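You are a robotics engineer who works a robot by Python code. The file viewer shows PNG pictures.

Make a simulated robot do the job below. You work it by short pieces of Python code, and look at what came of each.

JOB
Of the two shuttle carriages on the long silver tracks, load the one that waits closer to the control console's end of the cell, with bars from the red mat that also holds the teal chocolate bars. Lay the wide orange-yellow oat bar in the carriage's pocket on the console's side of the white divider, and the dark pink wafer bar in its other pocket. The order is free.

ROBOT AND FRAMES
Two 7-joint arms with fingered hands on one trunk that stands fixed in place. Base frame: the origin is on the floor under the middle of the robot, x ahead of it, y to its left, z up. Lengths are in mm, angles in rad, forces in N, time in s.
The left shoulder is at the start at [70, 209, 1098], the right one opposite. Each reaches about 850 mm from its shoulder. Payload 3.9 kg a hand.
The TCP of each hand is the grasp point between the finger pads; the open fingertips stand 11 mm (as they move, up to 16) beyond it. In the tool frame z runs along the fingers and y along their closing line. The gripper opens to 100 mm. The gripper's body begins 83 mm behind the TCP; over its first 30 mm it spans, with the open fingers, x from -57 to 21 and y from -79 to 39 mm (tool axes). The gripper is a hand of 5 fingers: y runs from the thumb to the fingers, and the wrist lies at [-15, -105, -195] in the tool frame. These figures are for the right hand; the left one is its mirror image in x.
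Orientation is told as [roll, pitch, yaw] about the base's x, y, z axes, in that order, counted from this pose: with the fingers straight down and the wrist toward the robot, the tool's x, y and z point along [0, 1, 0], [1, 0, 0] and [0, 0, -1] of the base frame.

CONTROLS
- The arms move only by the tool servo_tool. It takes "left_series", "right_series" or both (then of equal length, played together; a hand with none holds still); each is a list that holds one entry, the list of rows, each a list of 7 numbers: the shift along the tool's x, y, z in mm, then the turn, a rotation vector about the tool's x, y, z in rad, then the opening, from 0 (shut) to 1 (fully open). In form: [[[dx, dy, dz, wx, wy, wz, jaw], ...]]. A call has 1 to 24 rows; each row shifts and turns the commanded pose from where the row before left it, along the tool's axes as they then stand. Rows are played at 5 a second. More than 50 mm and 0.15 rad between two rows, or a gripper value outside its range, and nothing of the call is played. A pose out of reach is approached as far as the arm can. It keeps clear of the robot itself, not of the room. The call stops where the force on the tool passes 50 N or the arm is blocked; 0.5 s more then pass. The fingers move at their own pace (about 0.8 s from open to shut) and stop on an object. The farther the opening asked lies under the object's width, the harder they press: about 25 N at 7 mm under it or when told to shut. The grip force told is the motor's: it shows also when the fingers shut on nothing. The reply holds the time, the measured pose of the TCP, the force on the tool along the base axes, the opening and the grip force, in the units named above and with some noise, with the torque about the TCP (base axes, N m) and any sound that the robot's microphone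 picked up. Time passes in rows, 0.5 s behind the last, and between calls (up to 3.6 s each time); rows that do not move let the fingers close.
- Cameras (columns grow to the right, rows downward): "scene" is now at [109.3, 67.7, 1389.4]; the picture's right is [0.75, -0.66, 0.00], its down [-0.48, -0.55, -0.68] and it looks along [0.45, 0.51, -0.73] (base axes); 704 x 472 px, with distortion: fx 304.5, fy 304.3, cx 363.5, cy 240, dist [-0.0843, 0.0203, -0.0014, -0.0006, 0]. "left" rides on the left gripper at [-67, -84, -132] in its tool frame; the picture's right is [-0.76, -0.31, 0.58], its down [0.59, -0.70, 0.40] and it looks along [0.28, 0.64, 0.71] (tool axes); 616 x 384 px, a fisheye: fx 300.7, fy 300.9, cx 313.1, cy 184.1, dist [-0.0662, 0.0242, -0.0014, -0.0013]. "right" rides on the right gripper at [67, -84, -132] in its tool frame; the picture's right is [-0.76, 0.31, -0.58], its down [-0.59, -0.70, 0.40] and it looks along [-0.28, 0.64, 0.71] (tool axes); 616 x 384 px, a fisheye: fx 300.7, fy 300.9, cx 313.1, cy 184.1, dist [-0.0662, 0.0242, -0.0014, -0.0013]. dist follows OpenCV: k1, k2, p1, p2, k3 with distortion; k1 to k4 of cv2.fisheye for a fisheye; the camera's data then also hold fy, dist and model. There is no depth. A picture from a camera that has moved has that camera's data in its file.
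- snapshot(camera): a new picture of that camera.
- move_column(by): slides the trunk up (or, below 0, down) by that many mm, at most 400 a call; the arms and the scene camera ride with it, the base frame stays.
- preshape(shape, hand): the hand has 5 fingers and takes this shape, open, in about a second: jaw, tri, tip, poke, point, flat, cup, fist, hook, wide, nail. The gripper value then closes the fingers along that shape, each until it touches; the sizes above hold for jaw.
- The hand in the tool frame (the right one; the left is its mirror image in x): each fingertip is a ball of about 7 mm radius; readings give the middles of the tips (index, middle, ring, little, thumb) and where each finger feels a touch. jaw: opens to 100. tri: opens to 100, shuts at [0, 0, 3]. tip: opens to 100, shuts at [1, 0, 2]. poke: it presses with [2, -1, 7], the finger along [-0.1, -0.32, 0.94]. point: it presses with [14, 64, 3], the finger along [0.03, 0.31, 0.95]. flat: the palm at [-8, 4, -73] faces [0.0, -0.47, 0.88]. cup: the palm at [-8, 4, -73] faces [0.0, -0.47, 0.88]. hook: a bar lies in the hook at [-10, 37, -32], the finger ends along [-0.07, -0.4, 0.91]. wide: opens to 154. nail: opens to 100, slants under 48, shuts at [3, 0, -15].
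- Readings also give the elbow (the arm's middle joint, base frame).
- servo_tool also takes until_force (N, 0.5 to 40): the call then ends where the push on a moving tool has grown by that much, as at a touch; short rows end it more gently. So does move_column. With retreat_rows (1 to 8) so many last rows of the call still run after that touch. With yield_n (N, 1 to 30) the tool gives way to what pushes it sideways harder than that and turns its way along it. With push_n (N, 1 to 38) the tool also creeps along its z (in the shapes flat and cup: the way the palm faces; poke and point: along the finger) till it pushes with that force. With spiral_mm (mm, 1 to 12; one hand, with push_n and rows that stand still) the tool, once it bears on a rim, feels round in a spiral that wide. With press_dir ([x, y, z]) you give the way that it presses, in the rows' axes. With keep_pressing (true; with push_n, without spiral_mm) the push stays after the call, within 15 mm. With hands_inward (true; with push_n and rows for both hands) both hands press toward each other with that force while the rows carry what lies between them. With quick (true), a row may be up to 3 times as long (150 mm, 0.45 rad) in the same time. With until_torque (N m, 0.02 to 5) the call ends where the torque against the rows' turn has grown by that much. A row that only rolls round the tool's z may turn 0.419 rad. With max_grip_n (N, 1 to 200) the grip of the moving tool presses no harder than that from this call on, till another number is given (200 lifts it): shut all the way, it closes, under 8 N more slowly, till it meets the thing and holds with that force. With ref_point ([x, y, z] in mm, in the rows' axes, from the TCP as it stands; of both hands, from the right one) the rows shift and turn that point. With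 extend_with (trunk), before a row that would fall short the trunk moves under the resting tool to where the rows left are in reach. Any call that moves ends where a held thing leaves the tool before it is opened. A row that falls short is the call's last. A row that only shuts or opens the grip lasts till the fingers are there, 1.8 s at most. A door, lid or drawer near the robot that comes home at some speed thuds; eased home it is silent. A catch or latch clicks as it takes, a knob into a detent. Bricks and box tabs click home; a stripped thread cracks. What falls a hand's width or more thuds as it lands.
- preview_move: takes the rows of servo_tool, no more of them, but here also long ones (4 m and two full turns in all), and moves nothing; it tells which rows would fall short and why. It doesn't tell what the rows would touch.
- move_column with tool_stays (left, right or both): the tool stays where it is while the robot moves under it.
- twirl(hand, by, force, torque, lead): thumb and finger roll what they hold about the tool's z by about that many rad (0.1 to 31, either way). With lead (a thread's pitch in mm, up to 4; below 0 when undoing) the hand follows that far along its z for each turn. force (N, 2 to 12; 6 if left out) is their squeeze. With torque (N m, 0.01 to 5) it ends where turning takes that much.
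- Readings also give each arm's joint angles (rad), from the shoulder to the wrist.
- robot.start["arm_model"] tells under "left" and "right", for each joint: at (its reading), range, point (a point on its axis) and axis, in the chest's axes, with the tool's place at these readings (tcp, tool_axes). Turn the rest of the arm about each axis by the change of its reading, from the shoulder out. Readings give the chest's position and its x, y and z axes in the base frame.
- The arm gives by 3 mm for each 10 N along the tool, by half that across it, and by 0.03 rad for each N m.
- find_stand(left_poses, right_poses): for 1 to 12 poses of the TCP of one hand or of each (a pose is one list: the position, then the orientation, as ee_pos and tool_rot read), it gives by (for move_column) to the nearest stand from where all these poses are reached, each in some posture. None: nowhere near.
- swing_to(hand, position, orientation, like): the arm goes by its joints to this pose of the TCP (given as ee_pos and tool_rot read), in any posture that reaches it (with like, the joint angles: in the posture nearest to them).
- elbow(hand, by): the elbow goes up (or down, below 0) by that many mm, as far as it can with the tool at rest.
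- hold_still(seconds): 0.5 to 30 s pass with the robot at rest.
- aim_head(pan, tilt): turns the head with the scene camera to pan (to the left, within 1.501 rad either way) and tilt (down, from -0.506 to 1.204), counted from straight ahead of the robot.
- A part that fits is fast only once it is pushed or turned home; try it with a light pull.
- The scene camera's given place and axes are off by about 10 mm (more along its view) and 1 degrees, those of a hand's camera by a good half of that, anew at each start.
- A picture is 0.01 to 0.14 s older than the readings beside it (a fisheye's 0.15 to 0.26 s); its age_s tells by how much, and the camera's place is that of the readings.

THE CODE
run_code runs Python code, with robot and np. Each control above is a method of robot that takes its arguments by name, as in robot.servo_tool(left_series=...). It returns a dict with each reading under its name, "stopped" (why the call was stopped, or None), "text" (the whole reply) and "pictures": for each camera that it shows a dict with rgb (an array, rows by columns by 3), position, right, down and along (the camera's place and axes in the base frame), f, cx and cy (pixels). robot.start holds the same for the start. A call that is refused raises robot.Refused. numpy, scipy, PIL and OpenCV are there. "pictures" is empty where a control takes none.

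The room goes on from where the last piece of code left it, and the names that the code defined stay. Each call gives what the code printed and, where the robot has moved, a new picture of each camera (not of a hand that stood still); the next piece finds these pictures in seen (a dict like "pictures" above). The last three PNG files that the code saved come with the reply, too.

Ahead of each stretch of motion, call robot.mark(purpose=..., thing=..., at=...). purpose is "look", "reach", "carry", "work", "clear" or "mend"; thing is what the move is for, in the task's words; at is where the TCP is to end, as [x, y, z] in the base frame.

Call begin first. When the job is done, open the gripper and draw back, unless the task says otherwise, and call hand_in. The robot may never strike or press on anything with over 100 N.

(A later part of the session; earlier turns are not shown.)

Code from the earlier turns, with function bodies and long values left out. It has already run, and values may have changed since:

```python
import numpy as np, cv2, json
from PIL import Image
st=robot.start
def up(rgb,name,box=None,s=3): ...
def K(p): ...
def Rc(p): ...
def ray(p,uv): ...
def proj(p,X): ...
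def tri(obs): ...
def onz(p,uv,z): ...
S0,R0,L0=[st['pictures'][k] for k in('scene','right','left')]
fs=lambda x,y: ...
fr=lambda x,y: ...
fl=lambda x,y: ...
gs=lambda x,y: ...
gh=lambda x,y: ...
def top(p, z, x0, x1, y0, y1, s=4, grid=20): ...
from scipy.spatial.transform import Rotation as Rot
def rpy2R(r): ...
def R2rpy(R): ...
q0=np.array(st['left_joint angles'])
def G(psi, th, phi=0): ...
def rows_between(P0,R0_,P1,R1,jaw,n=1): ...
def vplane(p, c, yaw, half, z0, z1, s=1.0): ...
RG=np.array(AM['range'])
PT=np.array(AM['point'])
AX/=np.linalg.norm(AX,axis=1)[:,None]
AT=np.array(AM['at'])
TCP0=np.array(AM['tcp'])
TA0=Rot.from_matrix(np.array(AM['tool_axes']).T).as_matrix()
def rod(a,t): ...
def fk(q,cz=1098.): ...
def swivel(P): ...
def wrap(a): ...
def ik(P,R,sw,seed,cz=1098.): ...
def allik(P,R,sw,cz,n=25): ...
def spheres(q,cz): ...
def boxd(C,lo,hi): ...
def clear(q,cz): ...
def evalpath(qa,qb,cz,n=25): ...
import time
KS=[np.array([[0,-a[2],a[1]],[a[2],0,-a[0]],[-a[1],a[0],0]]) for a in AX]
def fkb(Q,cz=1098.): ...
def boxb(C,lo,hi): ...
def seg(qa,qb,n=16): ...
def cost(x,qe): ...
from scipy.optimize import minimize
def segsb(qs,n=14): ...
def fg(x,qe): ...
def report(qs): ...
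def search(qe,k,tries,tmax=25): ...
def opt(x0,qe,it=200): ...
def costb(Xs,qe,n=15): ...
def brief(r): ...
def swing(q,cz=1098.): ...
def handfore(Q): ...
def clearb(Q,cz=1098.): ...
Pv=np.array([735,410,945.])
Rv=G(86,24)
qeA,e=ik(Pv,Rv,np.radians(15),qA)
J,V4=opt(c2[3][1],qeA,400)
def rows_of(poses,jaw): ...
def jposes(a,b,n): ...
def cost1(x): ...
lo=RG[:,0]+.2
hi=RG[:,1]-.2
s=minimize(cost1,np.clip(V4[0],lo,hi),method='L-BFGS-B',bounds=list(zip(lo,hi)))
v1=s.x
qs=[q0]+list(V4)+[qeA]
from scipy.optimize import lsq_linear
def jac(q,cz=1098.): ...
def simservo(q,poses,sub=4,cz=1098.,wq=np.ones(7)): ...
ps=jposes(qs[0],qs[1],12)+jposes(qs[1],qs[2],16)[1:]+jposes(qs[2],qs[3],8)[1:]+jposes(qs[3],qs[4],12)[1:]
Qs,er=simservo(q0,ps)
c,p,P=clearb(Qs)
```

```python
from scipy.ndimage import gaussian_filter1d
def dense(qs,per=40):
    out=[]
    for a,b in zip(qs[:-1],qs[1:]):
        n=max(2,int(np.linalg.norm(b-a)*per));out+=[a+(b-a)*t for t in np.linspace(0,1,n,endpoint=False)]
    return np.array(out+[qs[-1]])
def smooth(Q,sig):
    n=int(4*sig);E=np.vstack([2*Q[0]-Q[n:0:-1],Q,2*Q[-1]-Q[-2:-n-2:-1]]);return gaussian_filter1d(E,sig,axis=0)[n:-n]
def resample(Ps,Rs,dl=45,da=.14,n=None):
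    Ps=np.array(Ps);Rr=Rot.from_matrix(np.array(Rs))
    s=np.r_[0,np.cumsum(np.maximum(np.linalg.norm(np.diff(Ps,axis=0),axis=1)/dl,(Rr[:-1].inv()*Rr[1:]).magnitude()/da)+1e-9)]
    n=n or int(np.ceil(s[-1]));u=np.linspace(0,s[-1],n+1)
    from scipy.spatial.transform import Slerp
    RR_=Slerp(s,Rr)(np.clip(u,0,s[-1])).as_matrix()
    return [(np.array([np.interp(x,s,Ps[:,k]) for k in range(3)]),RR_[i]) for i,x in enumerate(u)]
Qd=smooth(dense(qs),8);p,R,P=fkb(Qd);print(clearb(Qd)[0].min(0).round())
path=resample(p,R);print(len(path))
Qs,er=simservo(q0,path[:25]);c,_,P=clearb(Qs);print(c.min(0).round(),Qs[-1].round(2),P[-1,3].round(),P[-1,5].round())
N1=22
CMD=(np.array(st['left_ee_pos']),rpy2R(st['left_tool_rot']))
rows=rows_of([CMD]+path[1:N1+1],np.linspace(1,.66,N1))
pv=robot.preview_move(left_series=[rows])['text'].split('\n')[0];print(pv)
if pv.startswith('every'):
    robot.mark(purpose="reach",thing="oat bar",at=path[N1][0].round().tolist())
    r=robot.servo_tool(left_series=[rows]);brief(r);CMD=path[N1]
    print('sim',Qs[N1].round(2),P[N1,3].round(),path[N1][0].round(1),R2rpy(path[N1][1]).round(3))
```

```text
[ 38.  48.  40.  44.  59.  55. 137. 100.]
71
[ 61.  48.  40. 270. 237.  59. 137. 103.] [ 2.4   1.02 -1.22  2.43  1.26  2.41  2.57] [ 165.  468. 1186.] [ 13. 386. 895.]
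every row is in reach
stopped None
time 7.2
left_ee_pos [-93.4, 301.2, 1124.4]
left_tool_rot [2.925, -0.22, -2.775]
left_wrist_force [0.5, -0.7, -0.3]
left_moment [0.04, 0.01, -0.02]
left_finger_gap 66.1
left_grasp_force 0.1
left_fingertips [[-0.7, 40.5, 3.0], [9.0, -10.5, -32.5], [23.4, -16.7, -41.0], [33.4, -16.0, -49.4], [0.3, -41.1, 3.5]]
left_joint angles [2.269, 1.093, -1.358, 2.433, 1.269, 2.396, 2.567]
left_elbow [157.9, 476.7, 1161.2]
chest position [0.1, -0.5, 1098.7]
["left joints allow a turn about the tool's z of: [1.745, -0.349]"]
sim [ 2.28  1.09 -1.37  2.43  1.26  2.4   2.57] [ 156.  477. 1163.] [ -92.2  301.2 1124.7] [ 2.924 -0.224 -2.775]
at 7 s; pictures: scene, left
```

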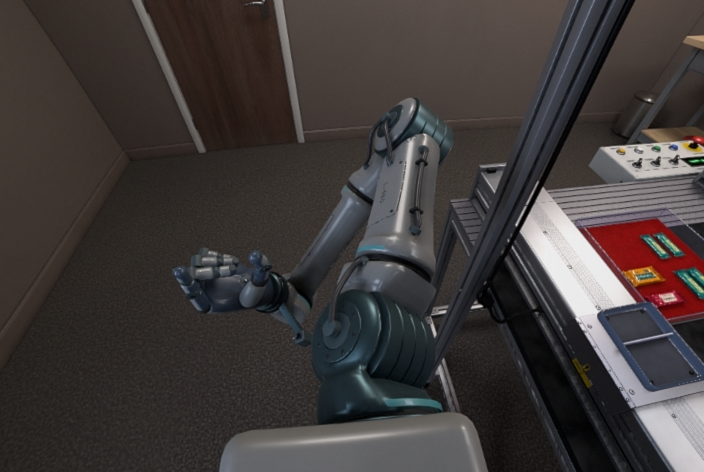

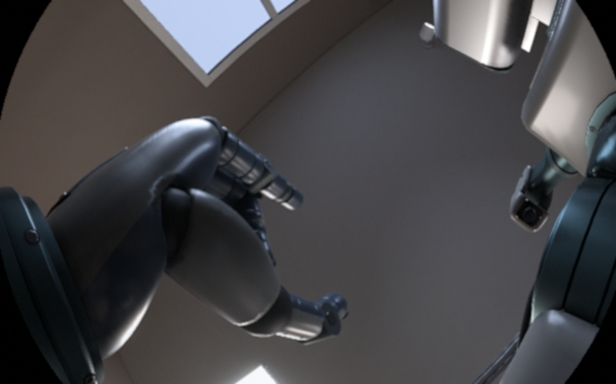

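```python
S3=seen['scene'];qn=np.array(r['left_joint angles'])
Image.fromarray(np.hstack([vplane(p_,(328,444),0,160,600,1500,1.0) for p_ in (S3,S0)])).save('a.png')
Qs,er=simservo(qn,path[N1:]);c,_,P=clearb(Qs)
for i in range(0,len(Qs),3): print(i,Qs[i].round(2),er[i].round(1),c[i].round(),'el',P[i,3].round(),'wr',P[i,5].round(),round(np.degrees(swivel(P[i]))))
```

```text
[ 0.8  -0.61]
[ 0.86 -0.5 ]
0 [ 2.27  1.09 -1.36  2.43  1.27  2.4   2.57] 0.0 [ 70. 305. 103. 289. 288.  60. 231. 103.] el [ 157.  477. 1162.] wr [-54. 376. 918.] -56
3 [ 2.46  0.98 -1.13  2.43  1.27  2.4   2.58] 0.0 [ 56. 331. 113. 236. 283.  59. 264. 104.] el [ 169.  462. 1197.] wr [ 50. 388. 889.] -27
6 [ 2.62  0.9  -0.86  2.43  1.25  2.43  2.58] 0.0 [ 55. 305. 108. 135. 279.  56. 317. 104.] el [ 169.  447. 1229.] wr [161. 377. 899.] 6
9 [ 2.74  0.85 -0.53  2.43  1.22  2.48  2.59] 0.0 [ 39. 285.  92.  96. 276.  52. 375. 104.] el [ 165.  434. 1253.] wr [259. 338. 943.] 29
12 [ 2.79  0.81 -0.15  2.43  1.19  2.51  2.6 ] 0.0 [ 42. 267.  86.  69. 239.  49. 357. 104.] el [ 166.  420. 1271.] wr [ 325.  274. 1012.] 41
15 [2.78 0.74 0.26 2.42 1.2  2.5  2.61] 0.0 [ 57. 243.  82. 110. 128.  51. 337. 105.] el [ 174.  398. 1291.] wr [ 349.  193. 1086.] 45
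18 [2.76 0.67 0.47 2.3  1.12 2.35 2.51] 0.0 [ 55. 220. 113.  73.  64. 109. 322. 102.] el [ 184.  376. 1306.] wr [ 375.  153. 1138.] 43
21 [2.73 0.62 0.51 2.11 0.97 2.1  2.3 ] 0.0 [ 54. 213. 146.  53.  60. 153. 318.  95.] el [ 192.  364. 1310.] wr [ 423.  157. 1174.] 42
24 [2.71 0.57 0.56 1.92 0.84 1.84 2.09] 0.0 [ 54. 204. 158. 117.  70. 180. 313.  89.] el [ 200.  351. 1315.] wr [ 460.  159. 1216.] 42
27 [2.67 0.52 0.58 1.75 0.82 1.61 1.77] 0.0 [ 54. 196. 162. 167.  83. 189. 312.  85.] el [ 211.  337. 1316.] wr [ 491.  162. 1246.] 41
30 [2.61 0.49 0.54 1.64 0.92 1.51 1.36] 0.0 [ 49. 197. 165. 155. 101. 191. 318.  87.] el [ 226.  329. 1310.] wr [ 519.  177. 1238.] 40
33 [2.54 0.46 0.51 1.54 1.02 1.43 0.93] 0.0 [ 44. 202. 169. 135. 124. 211. 327.  96.] el [ 242.  324. 1301.] wr [ 545.  196. 1224.] 38
36 [2.47 0.45 0.47 1.44 1.11 1.36 0.49] 0.0 [ 38. 210. 175. 119. 150. 238. 339. 105.] el [ 258.  320. 1289.] wr [ 569.  216. 1207.] 37
39 [2.38 0.44 0.45 1.34 1.19 1.3  0.04] 0.0 [ 33. 222. 183. 108. 168. 240. 355. 106.] el [ 273.  319. 1273.] wr [ 591.  238. 1188.] 36
42 [ 2.3   0.44  0.43  1.24  1.26  1.25 -0.41] 0.0 [ 27. 236. 193. 106. 181. 244. 373. 106.] el [ 288.  319. 1255.] wr [ 609.  262. 1166.] 35
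45 [ 2.21  0.44  0.42  1.13  1.33  1.2  -0.87] 0.0 [ 22. 251. 203. 106. 191. 248. 393. 106.] el [ 300.  321. 1235.] wr [ 624.  286. 1142.] 34
48 [ 2.12  0.45  0.41  1.03  1.38  1.16 -1.34] 0.0 [ 18. 268. 214.  98. 192. 252. 415. 106.] el [ 311.  323. 1213.] wr [ 635.  312. 1117.] 33
at 7 s; pictures: a.png
```

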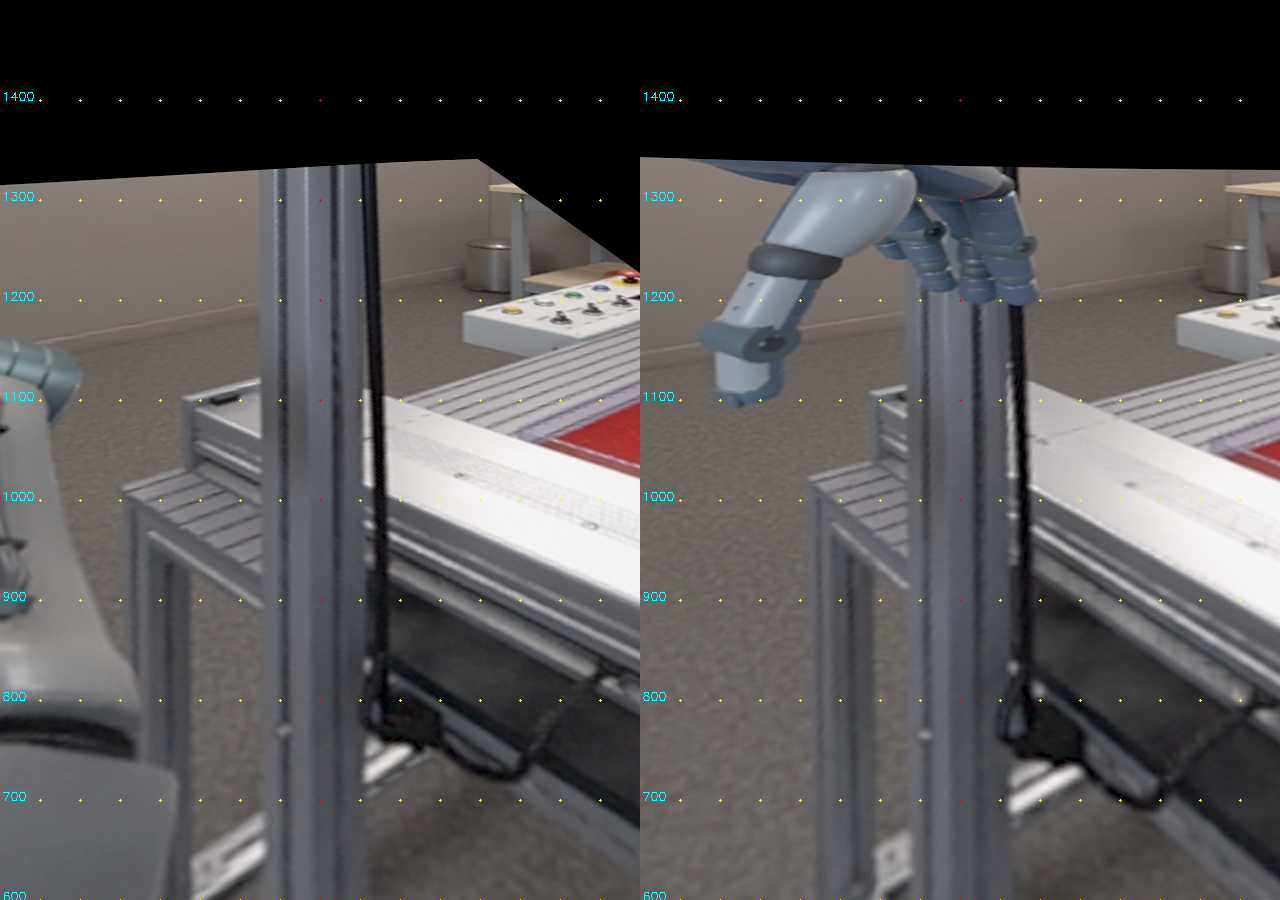

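```python
def jacb(Q,cz=1098.):
    n=len(Q);R=np.tile(np.eye(3),(n,1,1));t=np.zeros((n,3));P=[];A=[];ch=np.array([1.1,-.6,cz])
    for i in range(7):
        P.append(R@PT[i]+t+ch);A.append(R@AX[i]);d=(Q[:,i]-AT[i])[:,None,None]
        Ri=np.eye(3)+np.sin(d)*KS[i]+(1-np.cos(d))*(KS[i]@KS[i])
        t=np.einsum('nij,nj->ni',R,PT[i]-Ri@PT[i])+t;R=R@Ri
    p=R@TCP0+t+ch;P=np.stack(P,1);A=np.stack(A,1)
    return p,R@TA0,np.concatenate([np.cross(A,p[:,None]-P)/1000,A],2).transpose(0,2,1)
def simb(qst,Pp,Rp):
    m,n=Pp.shape[:2];Q=np.tile(qst,(m,1));out=[Q]
    for k in range(1,n):
        for it in range(2):
            p,R,J=jacb(Q);e=np.c_[(Pp[:,k]-p)/1000,Rot.from_matrix(Rp[:,k]@R.transpose(0,2,1)).as_rotvec()]
            Q=Q+(J.transpose(0,2,1)@np.linalg.solve(J@J.transpose(0,2,1)+1e-6*np.eye(6),e[...,None]))[...,0]
        out.append(Q)
    return np.stack(out,1)
qa=Qs[13]   # after the wrist has passed the post
qe_=ik(Pv,Rv,np.radians(8),qeA)[0]
from math import comb
def bez(C,n):
    d=C.shape[1]-1;t=np.linspace(0,1,n);B=np.stack([comb(d,i)*t**i*(1-t)**(d-i) for i in range(d+1)],1);return B@C
tan=(Qs[14]-Qs[13])*3
def gen(Xs,n=36):
    m=len(Xs);C=np.concatenate([np.tile(qa,(m,1,1)),np.tile(qa+tan,(m,1,1)),Xs.reshape(m,-1,7),np.tile(qe_,(m,1,1))],1)
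    p,R,_=fkb(bez(C,n).reshape(-1,7));return p.reshape(m,n,3),R.reshape(m,n,3,3)
def cst(Xs):
    Pp,Rp=gen(Xs);Q=simb(qa,Pp,Rp);m,n=Q.shape[:2];c,p,P=clearb(Q.reshape(-1,7));c=c.reshape(m,n,-1)
    need=np.array([58,50,50,45,50,45,0,100])
    J=.02*(np.array([1,1,1,1,1,1,1,3])*np.maximum(need-c,0)**2).sum((1,2))
    J+=300*((np.maximum(Q-(RG[:,1]-.08),0)**2).sum((1,2))+(np.maximum(.35-Q[...,5],0)**2).sum(1))
    J+=2*np.linalg.norm(np.diff(Q,axis=1),axis=-1).sum(1)+np.linalg.norm(np.diff(Pp,axis=1),axis=-1).sum(1)/100
    J+=30*(Q[:,-1,1]-qe_[1])**2*10
    return J
def fg2(x):
    J=cst(np.vstack([x,x+1e-5*np.eye(len(x))]));return J[0],(J[1:]-J[0])/1e-5
t0=time.time()
x0=np.array([[2.87,.4,.4,2.2,1.4,1.4,2.8],[2.8,.2,.3,1.7,1.3,.6,2.2],[2.5,.2,.2,1.3,1.5,.6,0.]]).ravel()
s=minimize(fg2,x0,jac=True,method='L-BFGS-B',options=dict(maxiter=120));print(s.fun,time.time()-t0)
Pp,Rp=gen(s.x[None],120)
rest=resample([a for a,b in path[N1:N1+13]]+list(Pp[0]),[b for a,b in path[N1:N1+13]]+list(Rp[0]))
Qs2,er=simservo(qn,rest);c,p,P=clearb(Qs2);print(len(rest))
for i in list(range(0,len(Qs2),3))+[len(Qs2)-1]: print(i,Qs2[i].round(2),er[i].round(1),c[i].round(),'tcp',p[i].round(),'el',P[i,3].round(),round(np.degrees(swivel(P[i]))))
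```

```text
23.34923799374276 10.544446468353271
51
0 [ 2.27  1.09 -1.36  2.43  1.27  2.4   2.57] 0.0 [ 70. 305. 103. 289. 288.  60. 231. 103.] tcp [ -92.  301. 1124.] el [ 157.  477. 1162.] -56
3 [ 2.46  0.98 -1.13  2.43  1.27  2.4   2.58] 0.0 [ 56. 331. 113. 236. 283.  59. 264. 104.] tcp [ -71.  326. 1065.] el [ 169.  462. 1197.] -27
6 [ 2.62  0.9  -0.86  2.43  1.25  2.43  2.58] 0.0 [ 55. 305. 108. 135. 279.  56. 317. 104.] tcp [ -24.  346. 1017.] el [ 169.  447. 1229.] 6
9 [ 2.74  0.85 -0.53  2.43  1.22  2.48  2.59] 0.0 [ 39. 285.  92.  96. 276.  52. 375. 104.] tcp [ 43. 355. 991.] el [ 165.  434. 1253.] 29
12 [ 2.79  0.81 -0.15  2.43  1.19  2.51  2.6 ] 0.0 [ 42. 267.  86.  69. 239.  49. 357. 104.] tcp [116. 345. 988.] el [ 166.  420. 1271.] 41
15 [2.83 0.76 0.19 2.44 1.17 2.49 2.62] 0.0 [ 61. 244.  83. 110. 139.  55. 336. 105.] tcp [ 181.  329. 1001.] el [ 165.  402. 1292.] 44
18 [2.87 0.69 0.38 2.43 1.05 2.39 2.66] 0.0 [ 73. 212.  88. 100.  78.  89. 317. 105.] tcp [ 249.  329. 1017.] el [ 158.  384. 1311.] 43
21 [2.87 0.62 0.45 2.4  0.85 2.22 2.67] 0.0 [ 66. 193. 104.  69.  52. 115. 304. 104.] tcp [ 337.  338. 1038.] el [ 161.  366. 1324.] 39
24 [2.83 0.57 0.4  2.33 0.61 1.97 2.59] 0.0 [ 70. 194. 115.  74.  66. 150. 302. 103.] tcp [ 436.  351. 1060.] el [ 174.  353. 1326.] 37
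27 [2.78 0.54 0.28 2.26 0.44 1.7  2.41] 0.0 [ 65. 197. 134.  69. 107. 179. 306. 101.] tcp [ 510.  368. 1066.] el [ 188.  350. 1322.] 34
30 [2.74 0.52 0.17 2.19 0.38 1.47 2.17] 0.0 [ 59. 197. 149.  50. 147. 199. 309.  99.] tcp [ 557.  384. 1059.] el [ 198.  346. 1319.] 31
33 [2.7  0.46 0.08 2.12 0.39 1.27 1.91] 0.0 [ 59. 191. 154.  45. 167. 214. 308. 100.] tcp [ 589.  397. 1046.] el [ 208.  334. 1320.] 26
36 [ 2.66  0.37 -0.    2.04  0.45  1.09  1.62] 0.0 [ 63. 178. 151.  47. 177. 230. 306. 103.] tcp [ 615.  405. 1031.] el [ 222.  313. 1322.] 19
39 [ 2.6   0.25 -0.08  1.95  0.58  0.93  1.31] 0.0 [ 75. 162. 143.  46. 165. 248. 307. 105.] tcp [ 638.  409. 1015.] el [ 241.  282. 1321.] 10
42 [ 2.52  0.11 -0.14  1.83  0.8   0.77  0.92] 0.0 [ 99. 146. 137.  47. 138. 259. 315. 106.] tcp [ 663.  409. 1000.] el [ 261.  244. 1313.] 0
45 [ 2.43  0.01 -0.19  1.65  1.24  0.64  0.26] 0.0 [122. 145. 140.  61. 107. 261. 330. 106.] tcp [689. 407. 985.] el [ 281.  216. 1298.] -7
48 [ 2.33  0.13 -0.07  1.35  1.66  0.8  -0.72] 0.0 [ 93. 187. 168.  81. 125. 259. 356. 106.] tcp [714. 406. 965.] el [ 299.  249. 1272.] 2
50 [ 2.17  0.26  0.07  1.03  1.83  0.96 -1.34] 0.0 [ 61. 235. 198.  98. 147. 257. 397. 106.] tcp [735. 410. 945.] el [ 318.  279. 1231.] 12
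at 7 s; pictures: none, as the robot has not moved
```

```python
rest=resample([a for a,b in path[N1:N1+13]]+list(Pp[0]),[b for a,b in path[N1:N1+13]]+list(Rp[0]),n=48)
rows=rows_of([CMD]+rest[1:],.66);A_=np.array(rows);print(np.linalg.norm(A_[:,:3],axis=1).max(),np.linalg.norm(A_[:,3:6],axis=1).max())
Qs2,er=simservo(qn,rest);print(clearb(Qs2)[0].min(0).round())
pv=robot.preview_move(left_series=[rows[:24]])['text'].split('\n')[0];print(pv)
if pv.startswith('every') and np.linalg.norm(A_[:,3:6],axis=1).max()<.15:
    robot.mark(purpose="reach",thing="oat bar",at=rest[24][0].round().tolist())
    r=robot.servo_tool(left_series=[rows[:24]]);brief(r);CMD=rest[24]
    print('sim',Qs2[24].round(2),rest[24][0].round(1),R2rpy(rest[24][1]).round(3))
    if r['stopped'] is None:
        robot.mark(purpose="look",thing="red mat and carriage",at=rest[24][0].round().tolist())
        robot.aim_head(pan=0.45,tilt=0.8)
```

```text
36.20291463610087 0.14388901735340964
[ 39. 142.  83.  45.  52.  48. 231.  99.]
every row is in reach
stopped None
time 12.6
left_ee_pos [463.7, 356.0, 1065.8]
left_tool_rot [1.733, 0.778, -0.004]
left_wrist_force [0.4, 0.4, -0.8]
left_moment [-0.01, -0.01, -0.01]
left_finger_gap 67.0
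left_grasp_force 0.1
left_fingertips [[-0.7, 40.5, 3.0], [8.8, -12.0, -31.5], [24.5, -16.1, -41.1], [33.1, -14.5, -48.3], [0.3, -41.1, 3.5]]
left_joint angles [2.751, 0.663, 0.433, 2.304, 0.405, 2.011, 2.421]
left_elbow [183.1, 378.3, 1305.6]
chest position [0.3, -0.0, 1097.2]
["left joints allow a turn about the tool's z of: [2.443, -1.047]"]
sim [2.81 0.56 0.36 2.31 0.54 1.88 2.54] [ 464.2  356.8 1064. ] [ 1.733  0.781 -0.007]
at 14 s; pictures: scene, left
```

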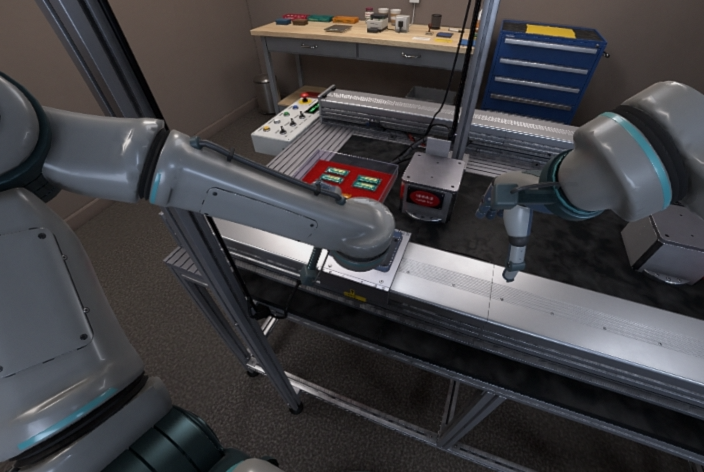

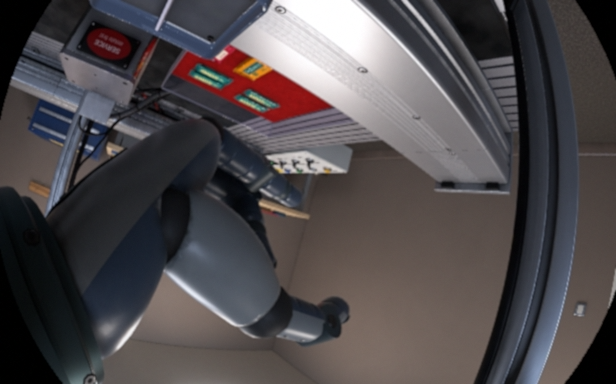

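```python
L4=seen['left'];S4=seen['scene'];r4=r
qn=np.array(r['left_joint angles']);print(fk(qn,1097.2)[0],clearb(qn[None])[0].round())
Qs2,er=simservo(qn,rest[24:]);c,p,P=clearb(Qs2)
for i in list(range(0,len(Qs2),3)): print(i,Qs2[i].round(2),er[i].round(1),c[i].round(),'tcp',p[i].round(),'el',P[i,3].round(),round(np.degrees(swivel(P[i]))))
qa=qn.copy()
def gen(Xs,n=30):
    m=len(Xs);C=np.concatenate([np.tile(qa,(m,1,1)),Xs.reshape(m,-1,7),np.tile(qe_,(m,1,1))],1)
    p,R,_=fkb(bez(C,n).reshape(-1,7));return p.reshape(m,n,3),R.reshape(m,n,3,3)
def cst(Xs):
    Pp,Rp=gen(Xs);Q=simb(qa,Pp,Rp);m,n=Q.shape[:2];c,p,P=clearb(Q.reshape(-1,7));c=c.reshape(m,n,-1)
    need=np.array([62,50,50,45,50,45,0,100])
    J=.02*(np.array([1,1,1,1,1,1,1,3])*np.maximum(need-c,0)**2).sum((1,2))
    J+=300*((np.maximum(Q-(RG[:,1]-.18),0)**2).sum((1,2))+(np.maximum(.4-Q[...,5],0)**2).sum(1))
    J+=2*np.linalg.norm(np.diff(Q,axis=1),axis=-1).sum(1)+np.linalg.norm(np.diff(Pp,axis=1),axis=-1).sum(1)/100
    J+=300*(Q[:,-1,1]-.2)**2
    return J
x0=np.array([[2.75,.5,.3,2.1,.4,1.3,2.2],[2.6,.2,.0,1.8,.8,.6,1.2],[2.4,.1,-.1,1.5,1.5,.6,0.]]).ravel()
s=minimize(fg2,x0,jac=True,method='L-BFGS-B',options=dict(maxiter=150));print(s.fun)
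Pp,Rp=gen(s.x[None],120);rest2=resample(list(Pp[0]),list(Rp[0]),da=.145)
Qs2,er=simservo(qn,rest2);c,p,P=clearb(Qs2);print(len(rest2))
for i in list(range(0,len(Qs2),2))+[len(Qs2)-1]: print(i,Qs2[i].round(2),er[i].round(1),c[i].round(),'tcp',p[i].round(),'el',P[i,3].round(),round(np.degrees(swivel(P[i]))))
```

```text
[ 465.72234971  355.51427584 1065.14570206] [[ 54. 223. 132.  78.  77. 158. 323. 100.]]
0 [2.75 0.66 0.43 2.3  0.4  2.01 2.42] 0.0 [ 54. 223. 132.  78.  77. 158. 323. 100.] tcp [ 466.  356. 1066.] el [ 185.  376. 1305.] 43
3 [2.72 0.66 0.31 2.23 0.29 1.72 2.2 ] 0.0 [ 46. 229. 153.  62. 123. 181. 330.  96.] tcp [ 530.  374. 1065.] el [ 193.  378. 1298.] 41
6 [2.7  0.63 0.2  2.16 0.28 1.49 1.93] 0.0 [ 41. 228. 167.  46. 155. 197. 330.  95.] tcp [ 572.  389. 1054.] el [ 199.  374. 1298.] 38
9 [2.67 0.57 0.11 2.09 0.34 1.29 1.64] 0.0 [ 38. 218. 170.  45. 175. 213. 325.  98.] tcp [ 602.  401. 1039.] el [ 208.  360. 1303.] 32
12 [2.63 0.46 0.03 2.   0.44 1.11 1.32] 0.0 [ 44. 201. 164.  49. 188. 231. 319. 103.] tcp [ 626.  408. 1022.] el [ 224.  335. 1309.] 24
15 [ 2.57  0.32 -0.03  1.89  0.62  0.96  0.97] 0.0 [ 62. 181. 154.  45. 177. 252. 317. 106.] tcp [ 651.  410. 1006.] el [ 244.  300. 1311.] 15
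18 [ 2.49  0.18 -0.08  1.74  0.93  0.82  0.47] 0.0 [ 87. 166. 149.  53. 150. 257. 323. 106.] tcp [678. 408. 992.] el [ 266.  263. 1305.] 6
21 [ 2.38  0.17 -0.05  1.48  1.39  0.81 -0.37] 0.0 [ 87. 181. 162.  73. 138. 258. 344. 106.] tcp [705. 406. 974.] el [ 288.  257. 1284.] 5
24 [ 2.17  0.3   0.14  1.03  1.73  1.   -1.33] 0.0 [ 51. 241. 201.  98. 157. 256. 399. 106.] tcp [735. 410. 945.] el [ 316.  289. 1229.] 16
15.918336222264607
29
0 [2.75 0.66 0.43 2.3  0.4  2.01 2.42] 0.0 [ 54. 223. 132.  78.  77. 158. 323. 100.] tcp [ 466.  356. 1066.] el [ 185.  376. 1305.] 43
2 [2.78 0.62 0.33 2.33 0.22 1.88 2.38] 0.0 [ 60. 214. 131.  87.  99. 170. 316. 100.] tcp [ 499.  358. 1086.] el [ 182.  369. 1312.] 39
4 [2.79 0.59 0.23 2.34 0.08 1.74 2.31] 0.0 [ 63. 207. 135.  85. 124. 182. 312. 100.] tcp [ 529.  354. 1097.] el [ 182.  363. 1316.] 36
6 [2.78 0.56 0.14 2.31 0.   1.57 2.21] 0.0 [ 63. 203. 141.  72. 148. 195. 310. 100.] tcp [ 556.  351. 1094.] el [ 185.  358. 1318.] 33
8 [2.76 0.52 0.08 2.26 0.03 1.41 2.06] 0.0 [ 62. 198. 148.  55. 168. 205. 308. 100.] tcp [ 579.  357. 1079.] el [ 192.  349. 1320.] 29
10 [2.73 0.45 0.04 2.19 0.14 1.27 1.87] 0.0 [ 63. 187. 149.  47. 173. 215. 304. 100.] tcp [ 598.  367. 1061.] el [ 203.  333. 1324.] 25
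12 [2.68 0.36 0.01 2.11 0.31 1.16 1.65] 0.0 [ 71. 171. 145.  45. 169. 224. 301. 102.] tcp [ 613.  377. 1045.] el [ 218.  308. 1327.] 18
14 [ 2.64  0.25 -0.02  2.04  0.48  1.06  1.41] 0.0 [ 86. 154. 137.  46. 154. 234. 300. 104.] tcp [ 626.  383. 1032.] el [ 231.  280. 1328.] 12
16 [ 2.6   0.15 -0.06  1.97  0.65  0.96  1.15] 0.0 [103. 138. 130.  51. 137. 248. 301. 105.] tcp [ 637.  384. 1021.] el [ 242.  253. 1327.] 6
18 [ 2.57  0.06 -0.1   1.91  0.8   0.87  0.87] 0.0 [118. 127. 125.  58. 122. 254. 304. 106.] tcp [ 648.  385. 1012.] el [ 251.  229. 1324.] 0
20 [ 2.54 -0.01 -0.15  1.85  0.93  0.77  0.57] 0.0 [128. 120. 123.  64. 110. 258. 309. 106.] tcp [ 659.  386. 1004.] el [ 259.  211. 1319.] -5
22 [ 2.49 -0.06 -0.2   1.77  1.05  0.67  0.27] 0.0 [135. 121. 126.  70.  99. 261. 319. 106.] tcp [673. 391. 994.] el [ 269.  198. 1309.] -10
24 [ 2.41 -0.08 -0.25  1.64  1.22  0.6  -0.11] 0.0 [139. 135. 136.  68.  83. 263. 336. 106.] tcp [692. 399. 981.] el [ 285.  192. 1292.] -13
26 [ 2.26  0.05 -0.16  1.31  1.62  0.71 -0.88] 0.0 [113. 187. 168.  81.  99. 262. 370. 106.] tcp [725. 409. 954.] el [ 312.  228. 1258.] -5
28 [ 2.17  0.23  0.03  1.03  1.88  0.94 -1.35] 0.0 [ 67. 231. 196.  98. 141. 258. 396. 106.] tcp [735. 410. 945.] el [ 319.  274. 1232.] 9
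28 [ 2.17  0.23  0.03  1.03  1.88  0.94 -1.35] 0.0 [ 67. 231. 196.  98. 141. 258. 396. 106.] tcp [735. 410. 945.] el [ 319.  274. 1232.] 9
at 14 s; pictures: none, as the robot has not moved
```

```python
CAMP=np.array([-67,-84,-132.])
_R=rpy2R(st['left_tool_rot']);CAMR=_R.T@Rc(L0);CAMP=_R.T@(L0['position']-st['left_ee_pos']);print(CAMP,CAMR.round(3))
def vcam(P,R):
    d=dict(L0);M=R@CAMR;d.update(position=P+R@CAMP,right=M[:,0],down=M[:,1],along=M[:,2]);return d
for i in range(8,29,2):
    v=vcam(*rest2[i]);print(i,v['position'].round(),proj(v,[[762,430,803],[775,364,803],[569,290,920],[496,173,920]]).round().tolist())
```

```text
[ -66.66351888  -84.8603279  -131.6       ] [[-0.757  0.588  0.283]
 [-0.306 -0.703  0.642]
 [ 0.577  0.4    0.712]]
8 [ 410.  338. 1088.] [[243.0, 68.0], [206.0, 94.0], [119.0, 98.0], [-36.0, 148.0]]
10 [ 433.  346. 1101.] [[227.0, 118.0], [197.0, 152.0], [97.0, 164.0], [-44.0, 231.0]]
12 [ 460.  345. 1112.] [[223.0, 171.0], [199.0, 210.0], [87.0, 225.0], [-44.0, 302.0]]
14 [ 489.  337. 1122.] [[231.0, 218.0], [216.0, 262.0], [89.0, 277.0], [-34.0, 363.0]]
16 [ 519.  325. 1128.] [[250.0, 255.0], [243.0, 302.0], [99.0, 322.0], [-16.0, 417.0]]
18 [ 550.  312. 1130.] [[275.0, 282.0], [278.0, 330.0], [115.0, 363.0], [13.0, 469.0]]
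20 [ 579.  300. 1126.] [[302.0, 300.0], [317.0, 348.0], [136.0, 403.0], [52.0, 521.0]]
22 [ 608.  291. 1116.] [[329.0, 312.0], [356.0, 356.0], [159.0, 445.0], [98.0, 570.0]]
24 [ 641.  285. 1097.] [[356.0, 319.0], [395.0, 358.0], [176.0, 489.0], [143.0, 608.0]]
26 [ 702.  293. 1076.] [[369.0, 309.0], [416.0, 349.0], [160.0, 512.0], [150.0, 611.0]]
28 [ 736.  325. 1092.] [[360.0, 276.0], [401.0, 324.0], [164.0, 479.0], [157.0, 576.0]]
at 14 s; pictures: none, as the robot has not moved
```

```python
rows=rows_of([CMD]+rest2[1:],.66);A_=np.array(rows);print(np.linalg.norm(A_[:,:3],axis=1).max(),np.linalg.norm(A_[:,3:6],axis=1).max())
print(robot.preview_move(left_series=[rows[:24]])['text'].split('\n')[0])
robot.mark(purpose="reach",thing="oat bar",at=[735,410,945])
r=robot.servo_tool(left_series=[rows[:8]]);brief(r);CMD=rest2[8];r5=r
L5=robot.snapshot(camera='left')['pictures']['left']
qn=np.array(r['left_joint angles']);Qs3,er=simservo(qn,rest2[8:]);c=clearb(Qs3)[0];print('sim',Qs2[8].round(2),c.min(0).round(),Qs3[-1].round(2))
pv=robot.preview_move(left_series=[rows[8:]])['text'].split('\n')[0];print(pv)
if r['stopped'] is None and c[:,0].min()>45 and pv.startswith('every'):
    r=robot.servo_tool(left_series=[rows[8:]]);brief(r);CMD=rest2[-1];r6=r
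up(L5['rgb'],'a.png',None,2.4)
```

```text
24.05164486595362 0.14195832525682214
every row is in reach
stopped None
time 16.3
left_ee_pos [578.8, 355.7, 1080.4]
left_tool_rot [-3.117, 1.051, 0.528]
left_wrist_force [0.9, 0.3, -1.0]
left_moment [0.02, 0.03, -0.01]
left_finger_gap 67.0
left_grasp_force 0.1
left_fingertips [[-0.7, 40.5, 3.0], [8.8, -12.0, -31.5], [24.5, -16.1, -41.1], [33.1, -14.5, -48.3], [0.3, -41.1, 3.5]]
left_joint angles [2.758, 0.541, 0.089, 2.253, 0.019, 1.415, 2.035]
left_elbow [191.1, 352.9, 1318.1]
chest position [0.5, 0.1, 1097.2]
["left joints allow a turn about the tool's z of: [1.571, -0.873]"]
sim [2.76 0.52 0.08 2.26 0.03 1.41 2.06] [ 59. 123. 125.  45.  85. 205. 301.  99.] [ 2.17  0.24  0.04  1.03  1.87  0.95 -1.35]
every row is in reach
stopped None
time 20.8
left_ee_pos [735.3, 409.2, 945.1]
left_tool_rot [-0.417, 0.002, 1.501]
left_wrist_force [-0.2, -0.4, -0.6]
left_moment [0.02, -0.01, 0.01]
left_finger_gap 67.0
left_grasp_force 0.1
left_fingertips [[-0.7, 40.5, 3.0], [8.8, -12.0, -31.5], [24.5, -16.1, -41.1], [33.1, -14.5, -48.3], [0.3, -41.1, 3.5]]
left_joint angles [2.164, 0.239, 0.044, 1.016, 1.873, 0.955, -1.363]
left_elbow [319.9, 276.3, 1228.6]
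chest position [0.5, -0.1, 1097.3]
["left joints allow a turn about the tool's z of: [0.698, -0.524]"]
at 21 s; pictures: scene, left, a.png
```

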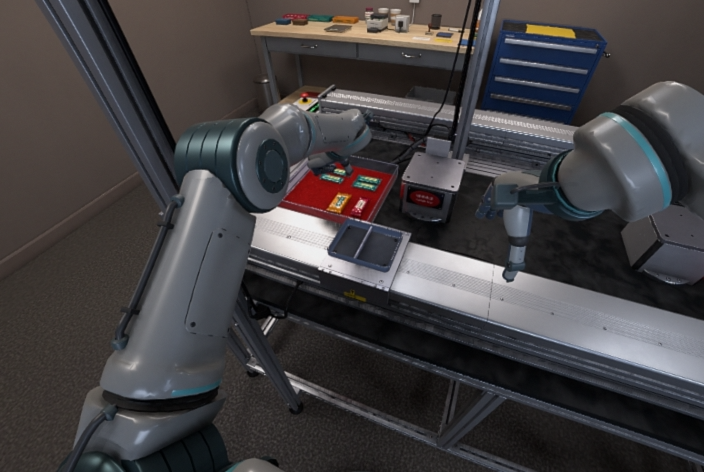

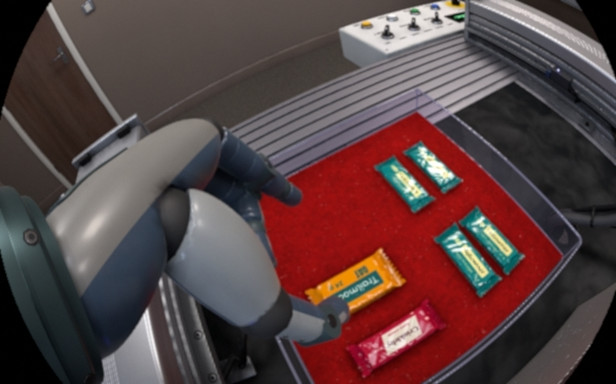

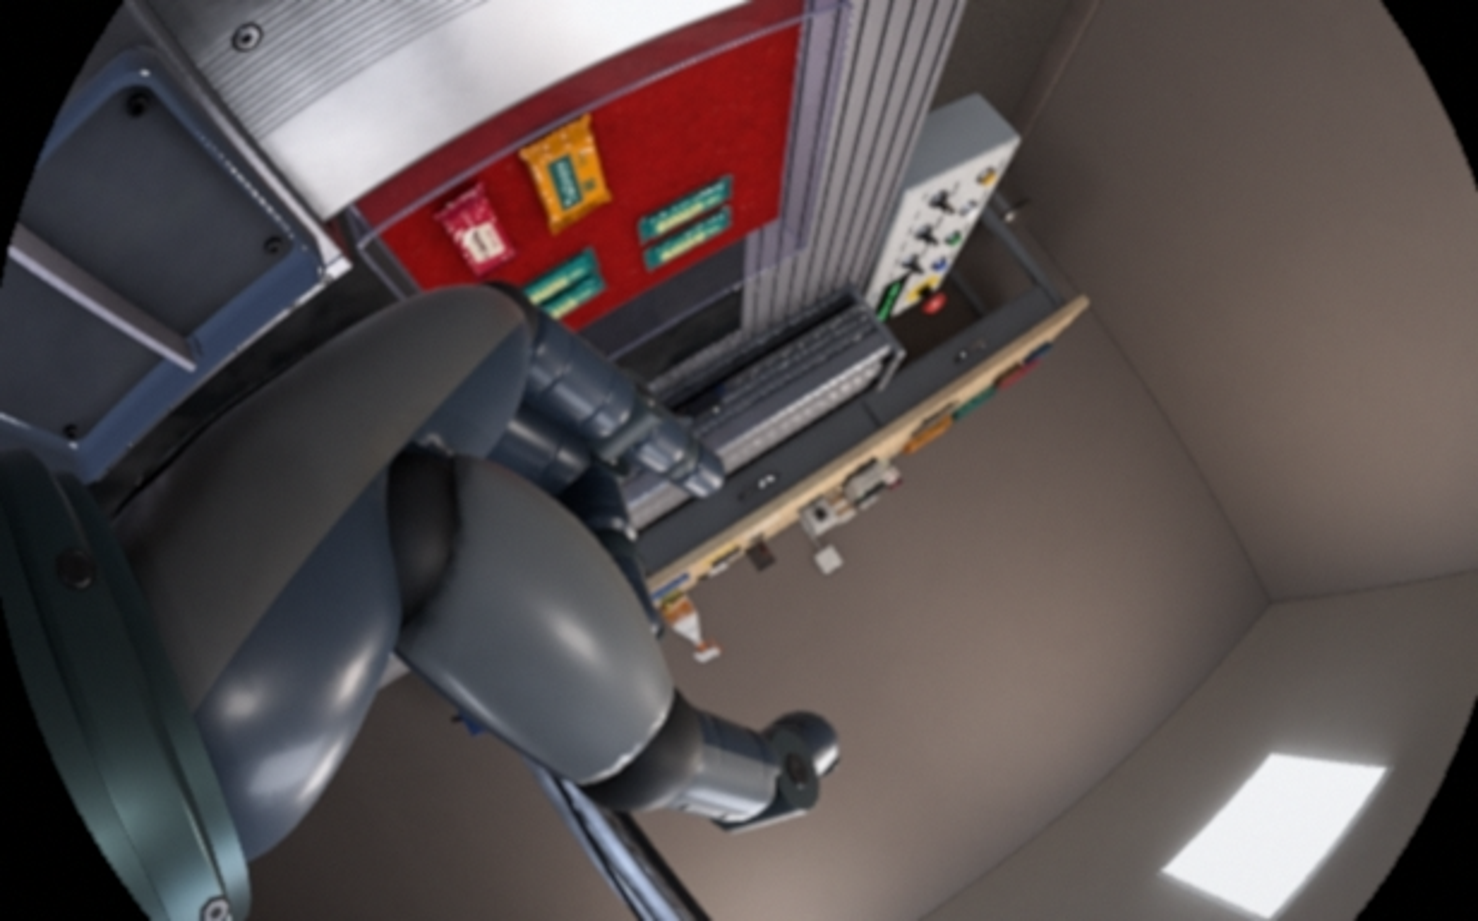

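```python
def snap(cam,n=4):
    ps=[robot.snapshot(camera=cam)['pictures'][cam] for i in range(n)]
    d=dict(ps[-1]);d['rgb']=np.mean([p['rgb'] for p in ps],0).round().astype(np.uint8)
    d['position']=np.mean([p['position'] for p in ps],0)
    M=Rot.from_matrix([Rc(p) for p in ps]).mean().as_matrix();d.update(right=M[:,0],down=M[:,1],along=M[:,2]);return d
L6,R6,S6=snap('left'),snap('right'),snap('scene')
def crop(p,box,s,name=None,gamma=.8,marks=None):
    x0,y0,x1,y1=box;im=cv2.resize(p['rgb'][y0:y1,x0:x1],None,fx=s,fy=s,interpolation=cv2.INTER_CUBIC)
    im=np.ascontiguousarray((255*(im/255.)**gamma).astype(np.uint8))
    for x in range(-(-x0//20)*20,x1,20):
        c=int((x-x0+.5)*s);cv2.line(im,(c,0),(c,8),(255,255,0),1);cv2.putText(im,str(x),(c-12,20),0,.4,(255,255,0),1)
    for y in range(-(-y0//20)*20,y1,20):
        c=int((y-y0+.5)*s);cv2.line(im,(0,c),(8,c),(255,255,0),1);cv2.putText(im,str(y),(10,c+4),0,.4,(255,255,0),1)
    if marks is not None:
        for u,v in marks: cv2.drawMarker(im,(int((u-x0+.5)*s),int((v-y0+.5)*s)),(0,255,255),cv2.MARKER_CROSS,9,1)
    if name: Image.fromarray(im).save(name)
    return im
crop(L6,(250,80,600,384),4,'a.png');crop(L5,(0,0,370,210),4,'b.png');crop(R6,(70,0,390,190),4.5,'c.png')
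```

```text
at 21 s; pictures: a.png, b.png, c.png
```

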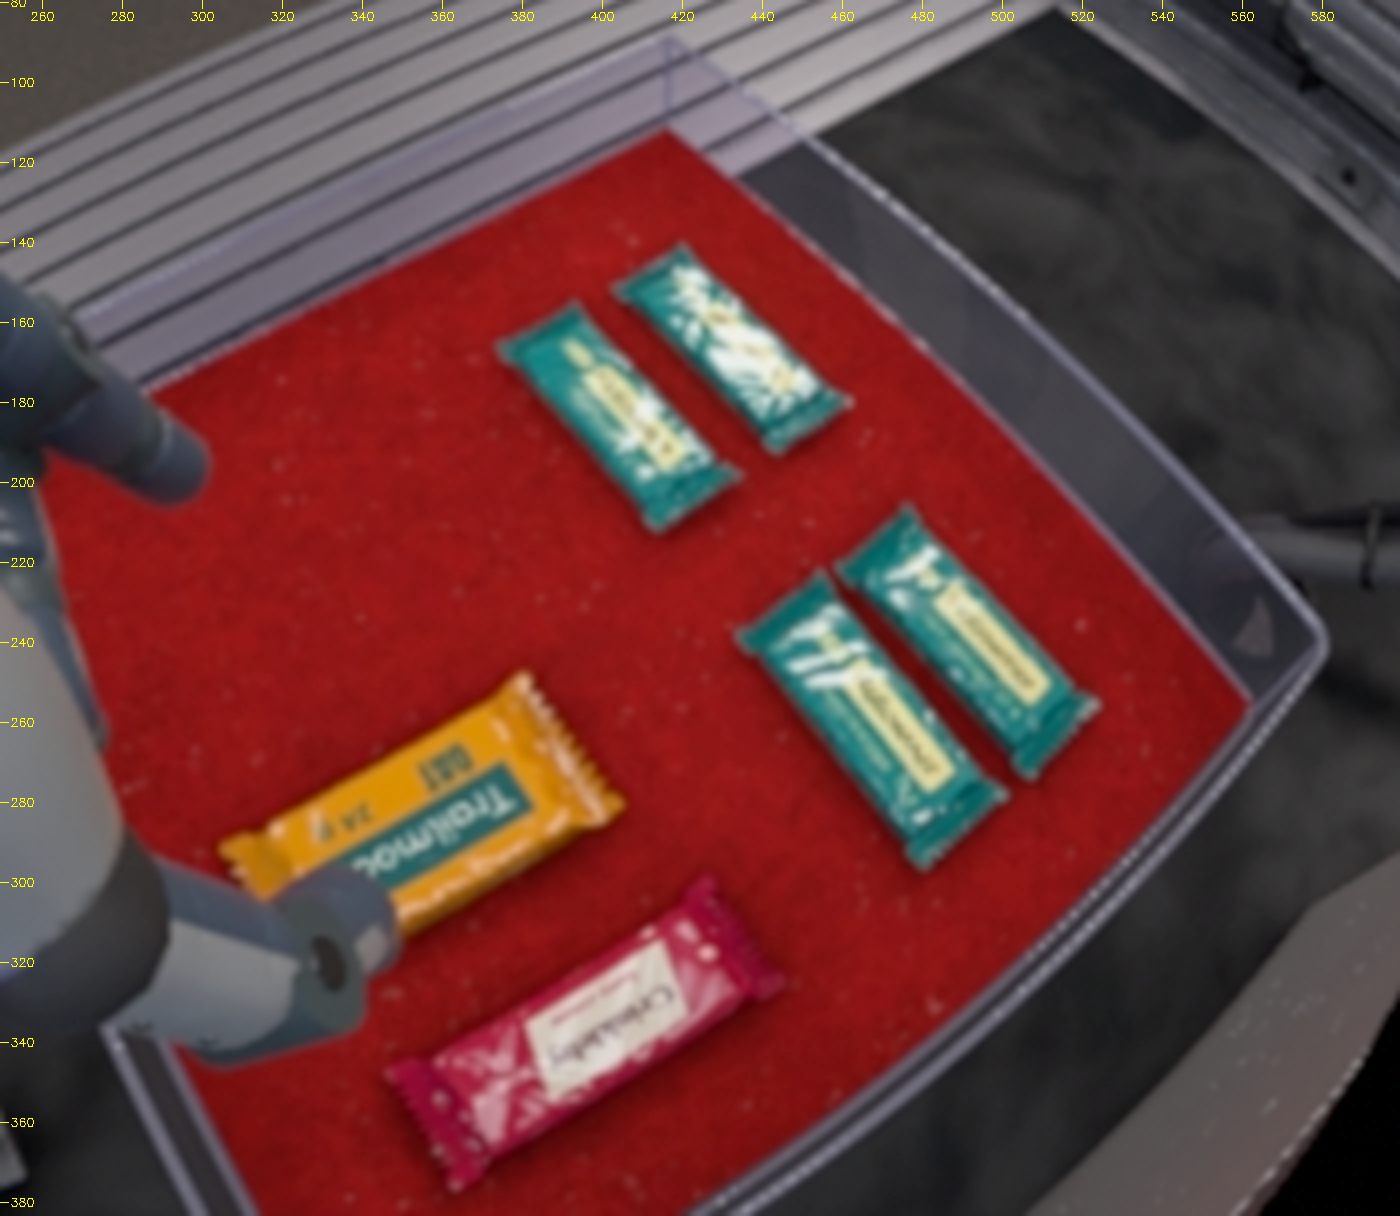

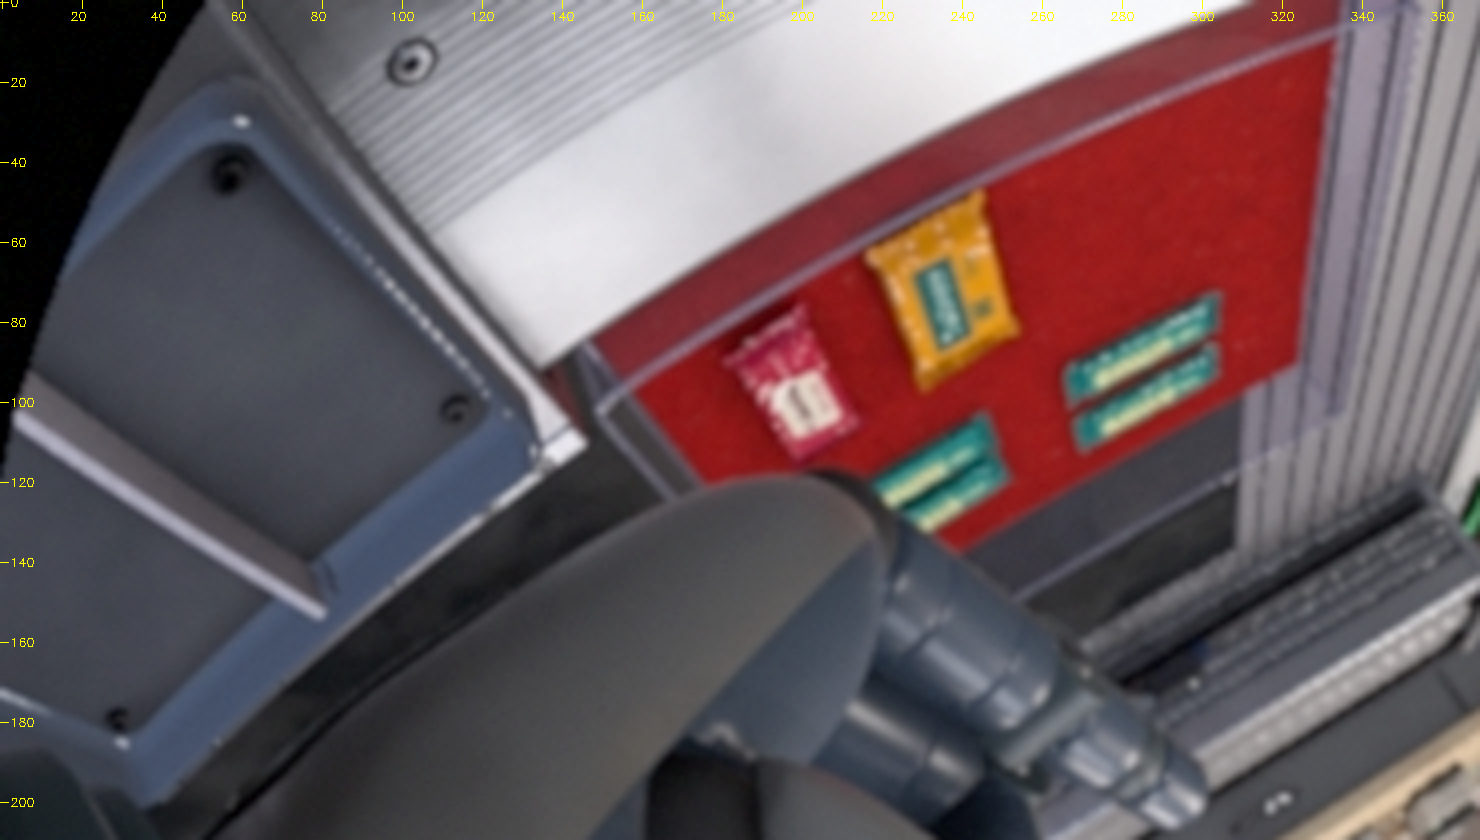

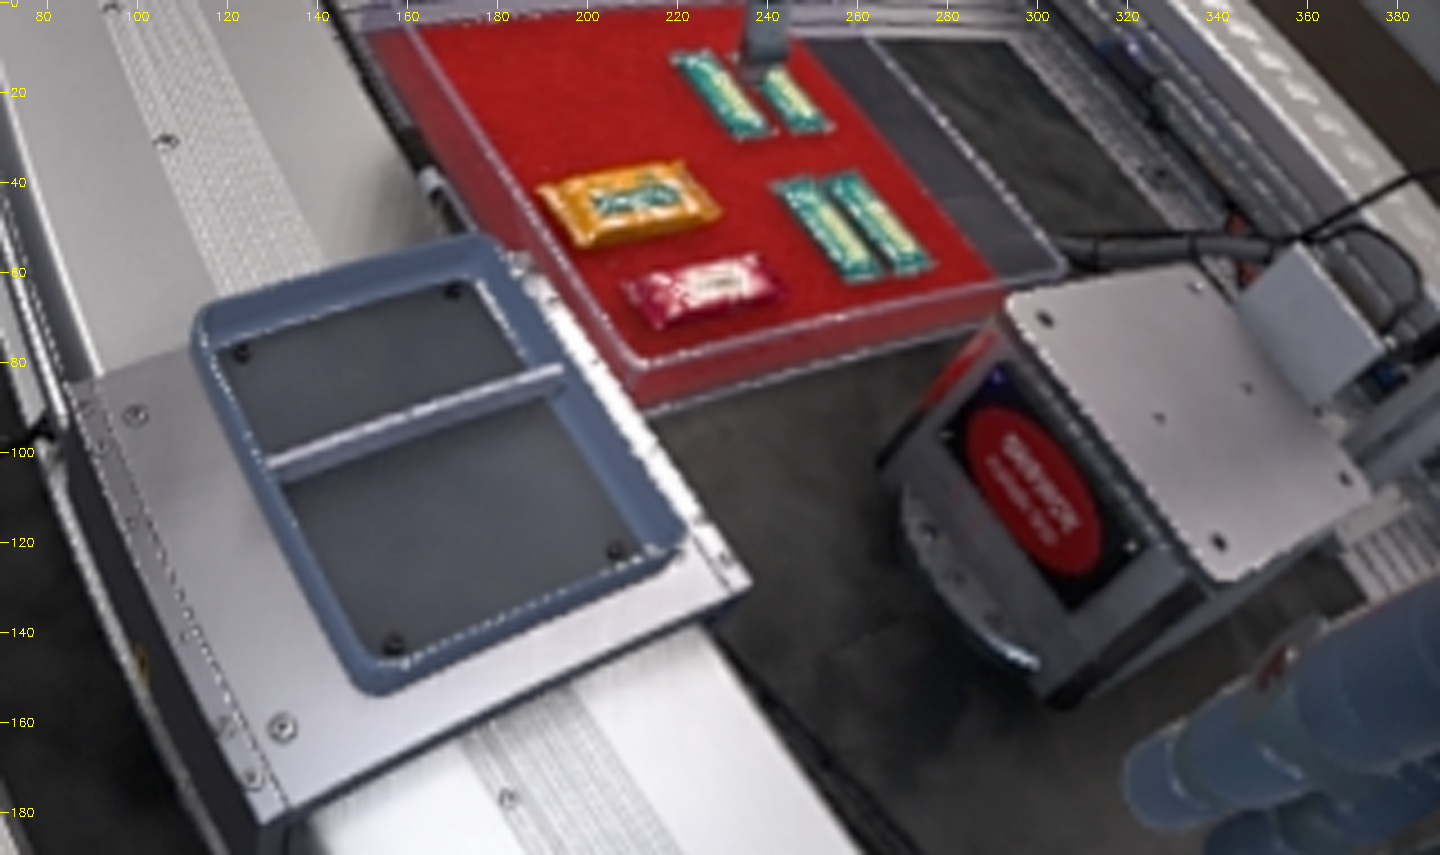

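```python
crop(L4,(100,0,440,150),4.5,'a.png');crop(S6,(280,130,480,300),7,'b.png');crop(L0,(290,0,520,190),6,'c.png')
```

```text
at 21 s; pictures: a.png, b.png, c.png
```

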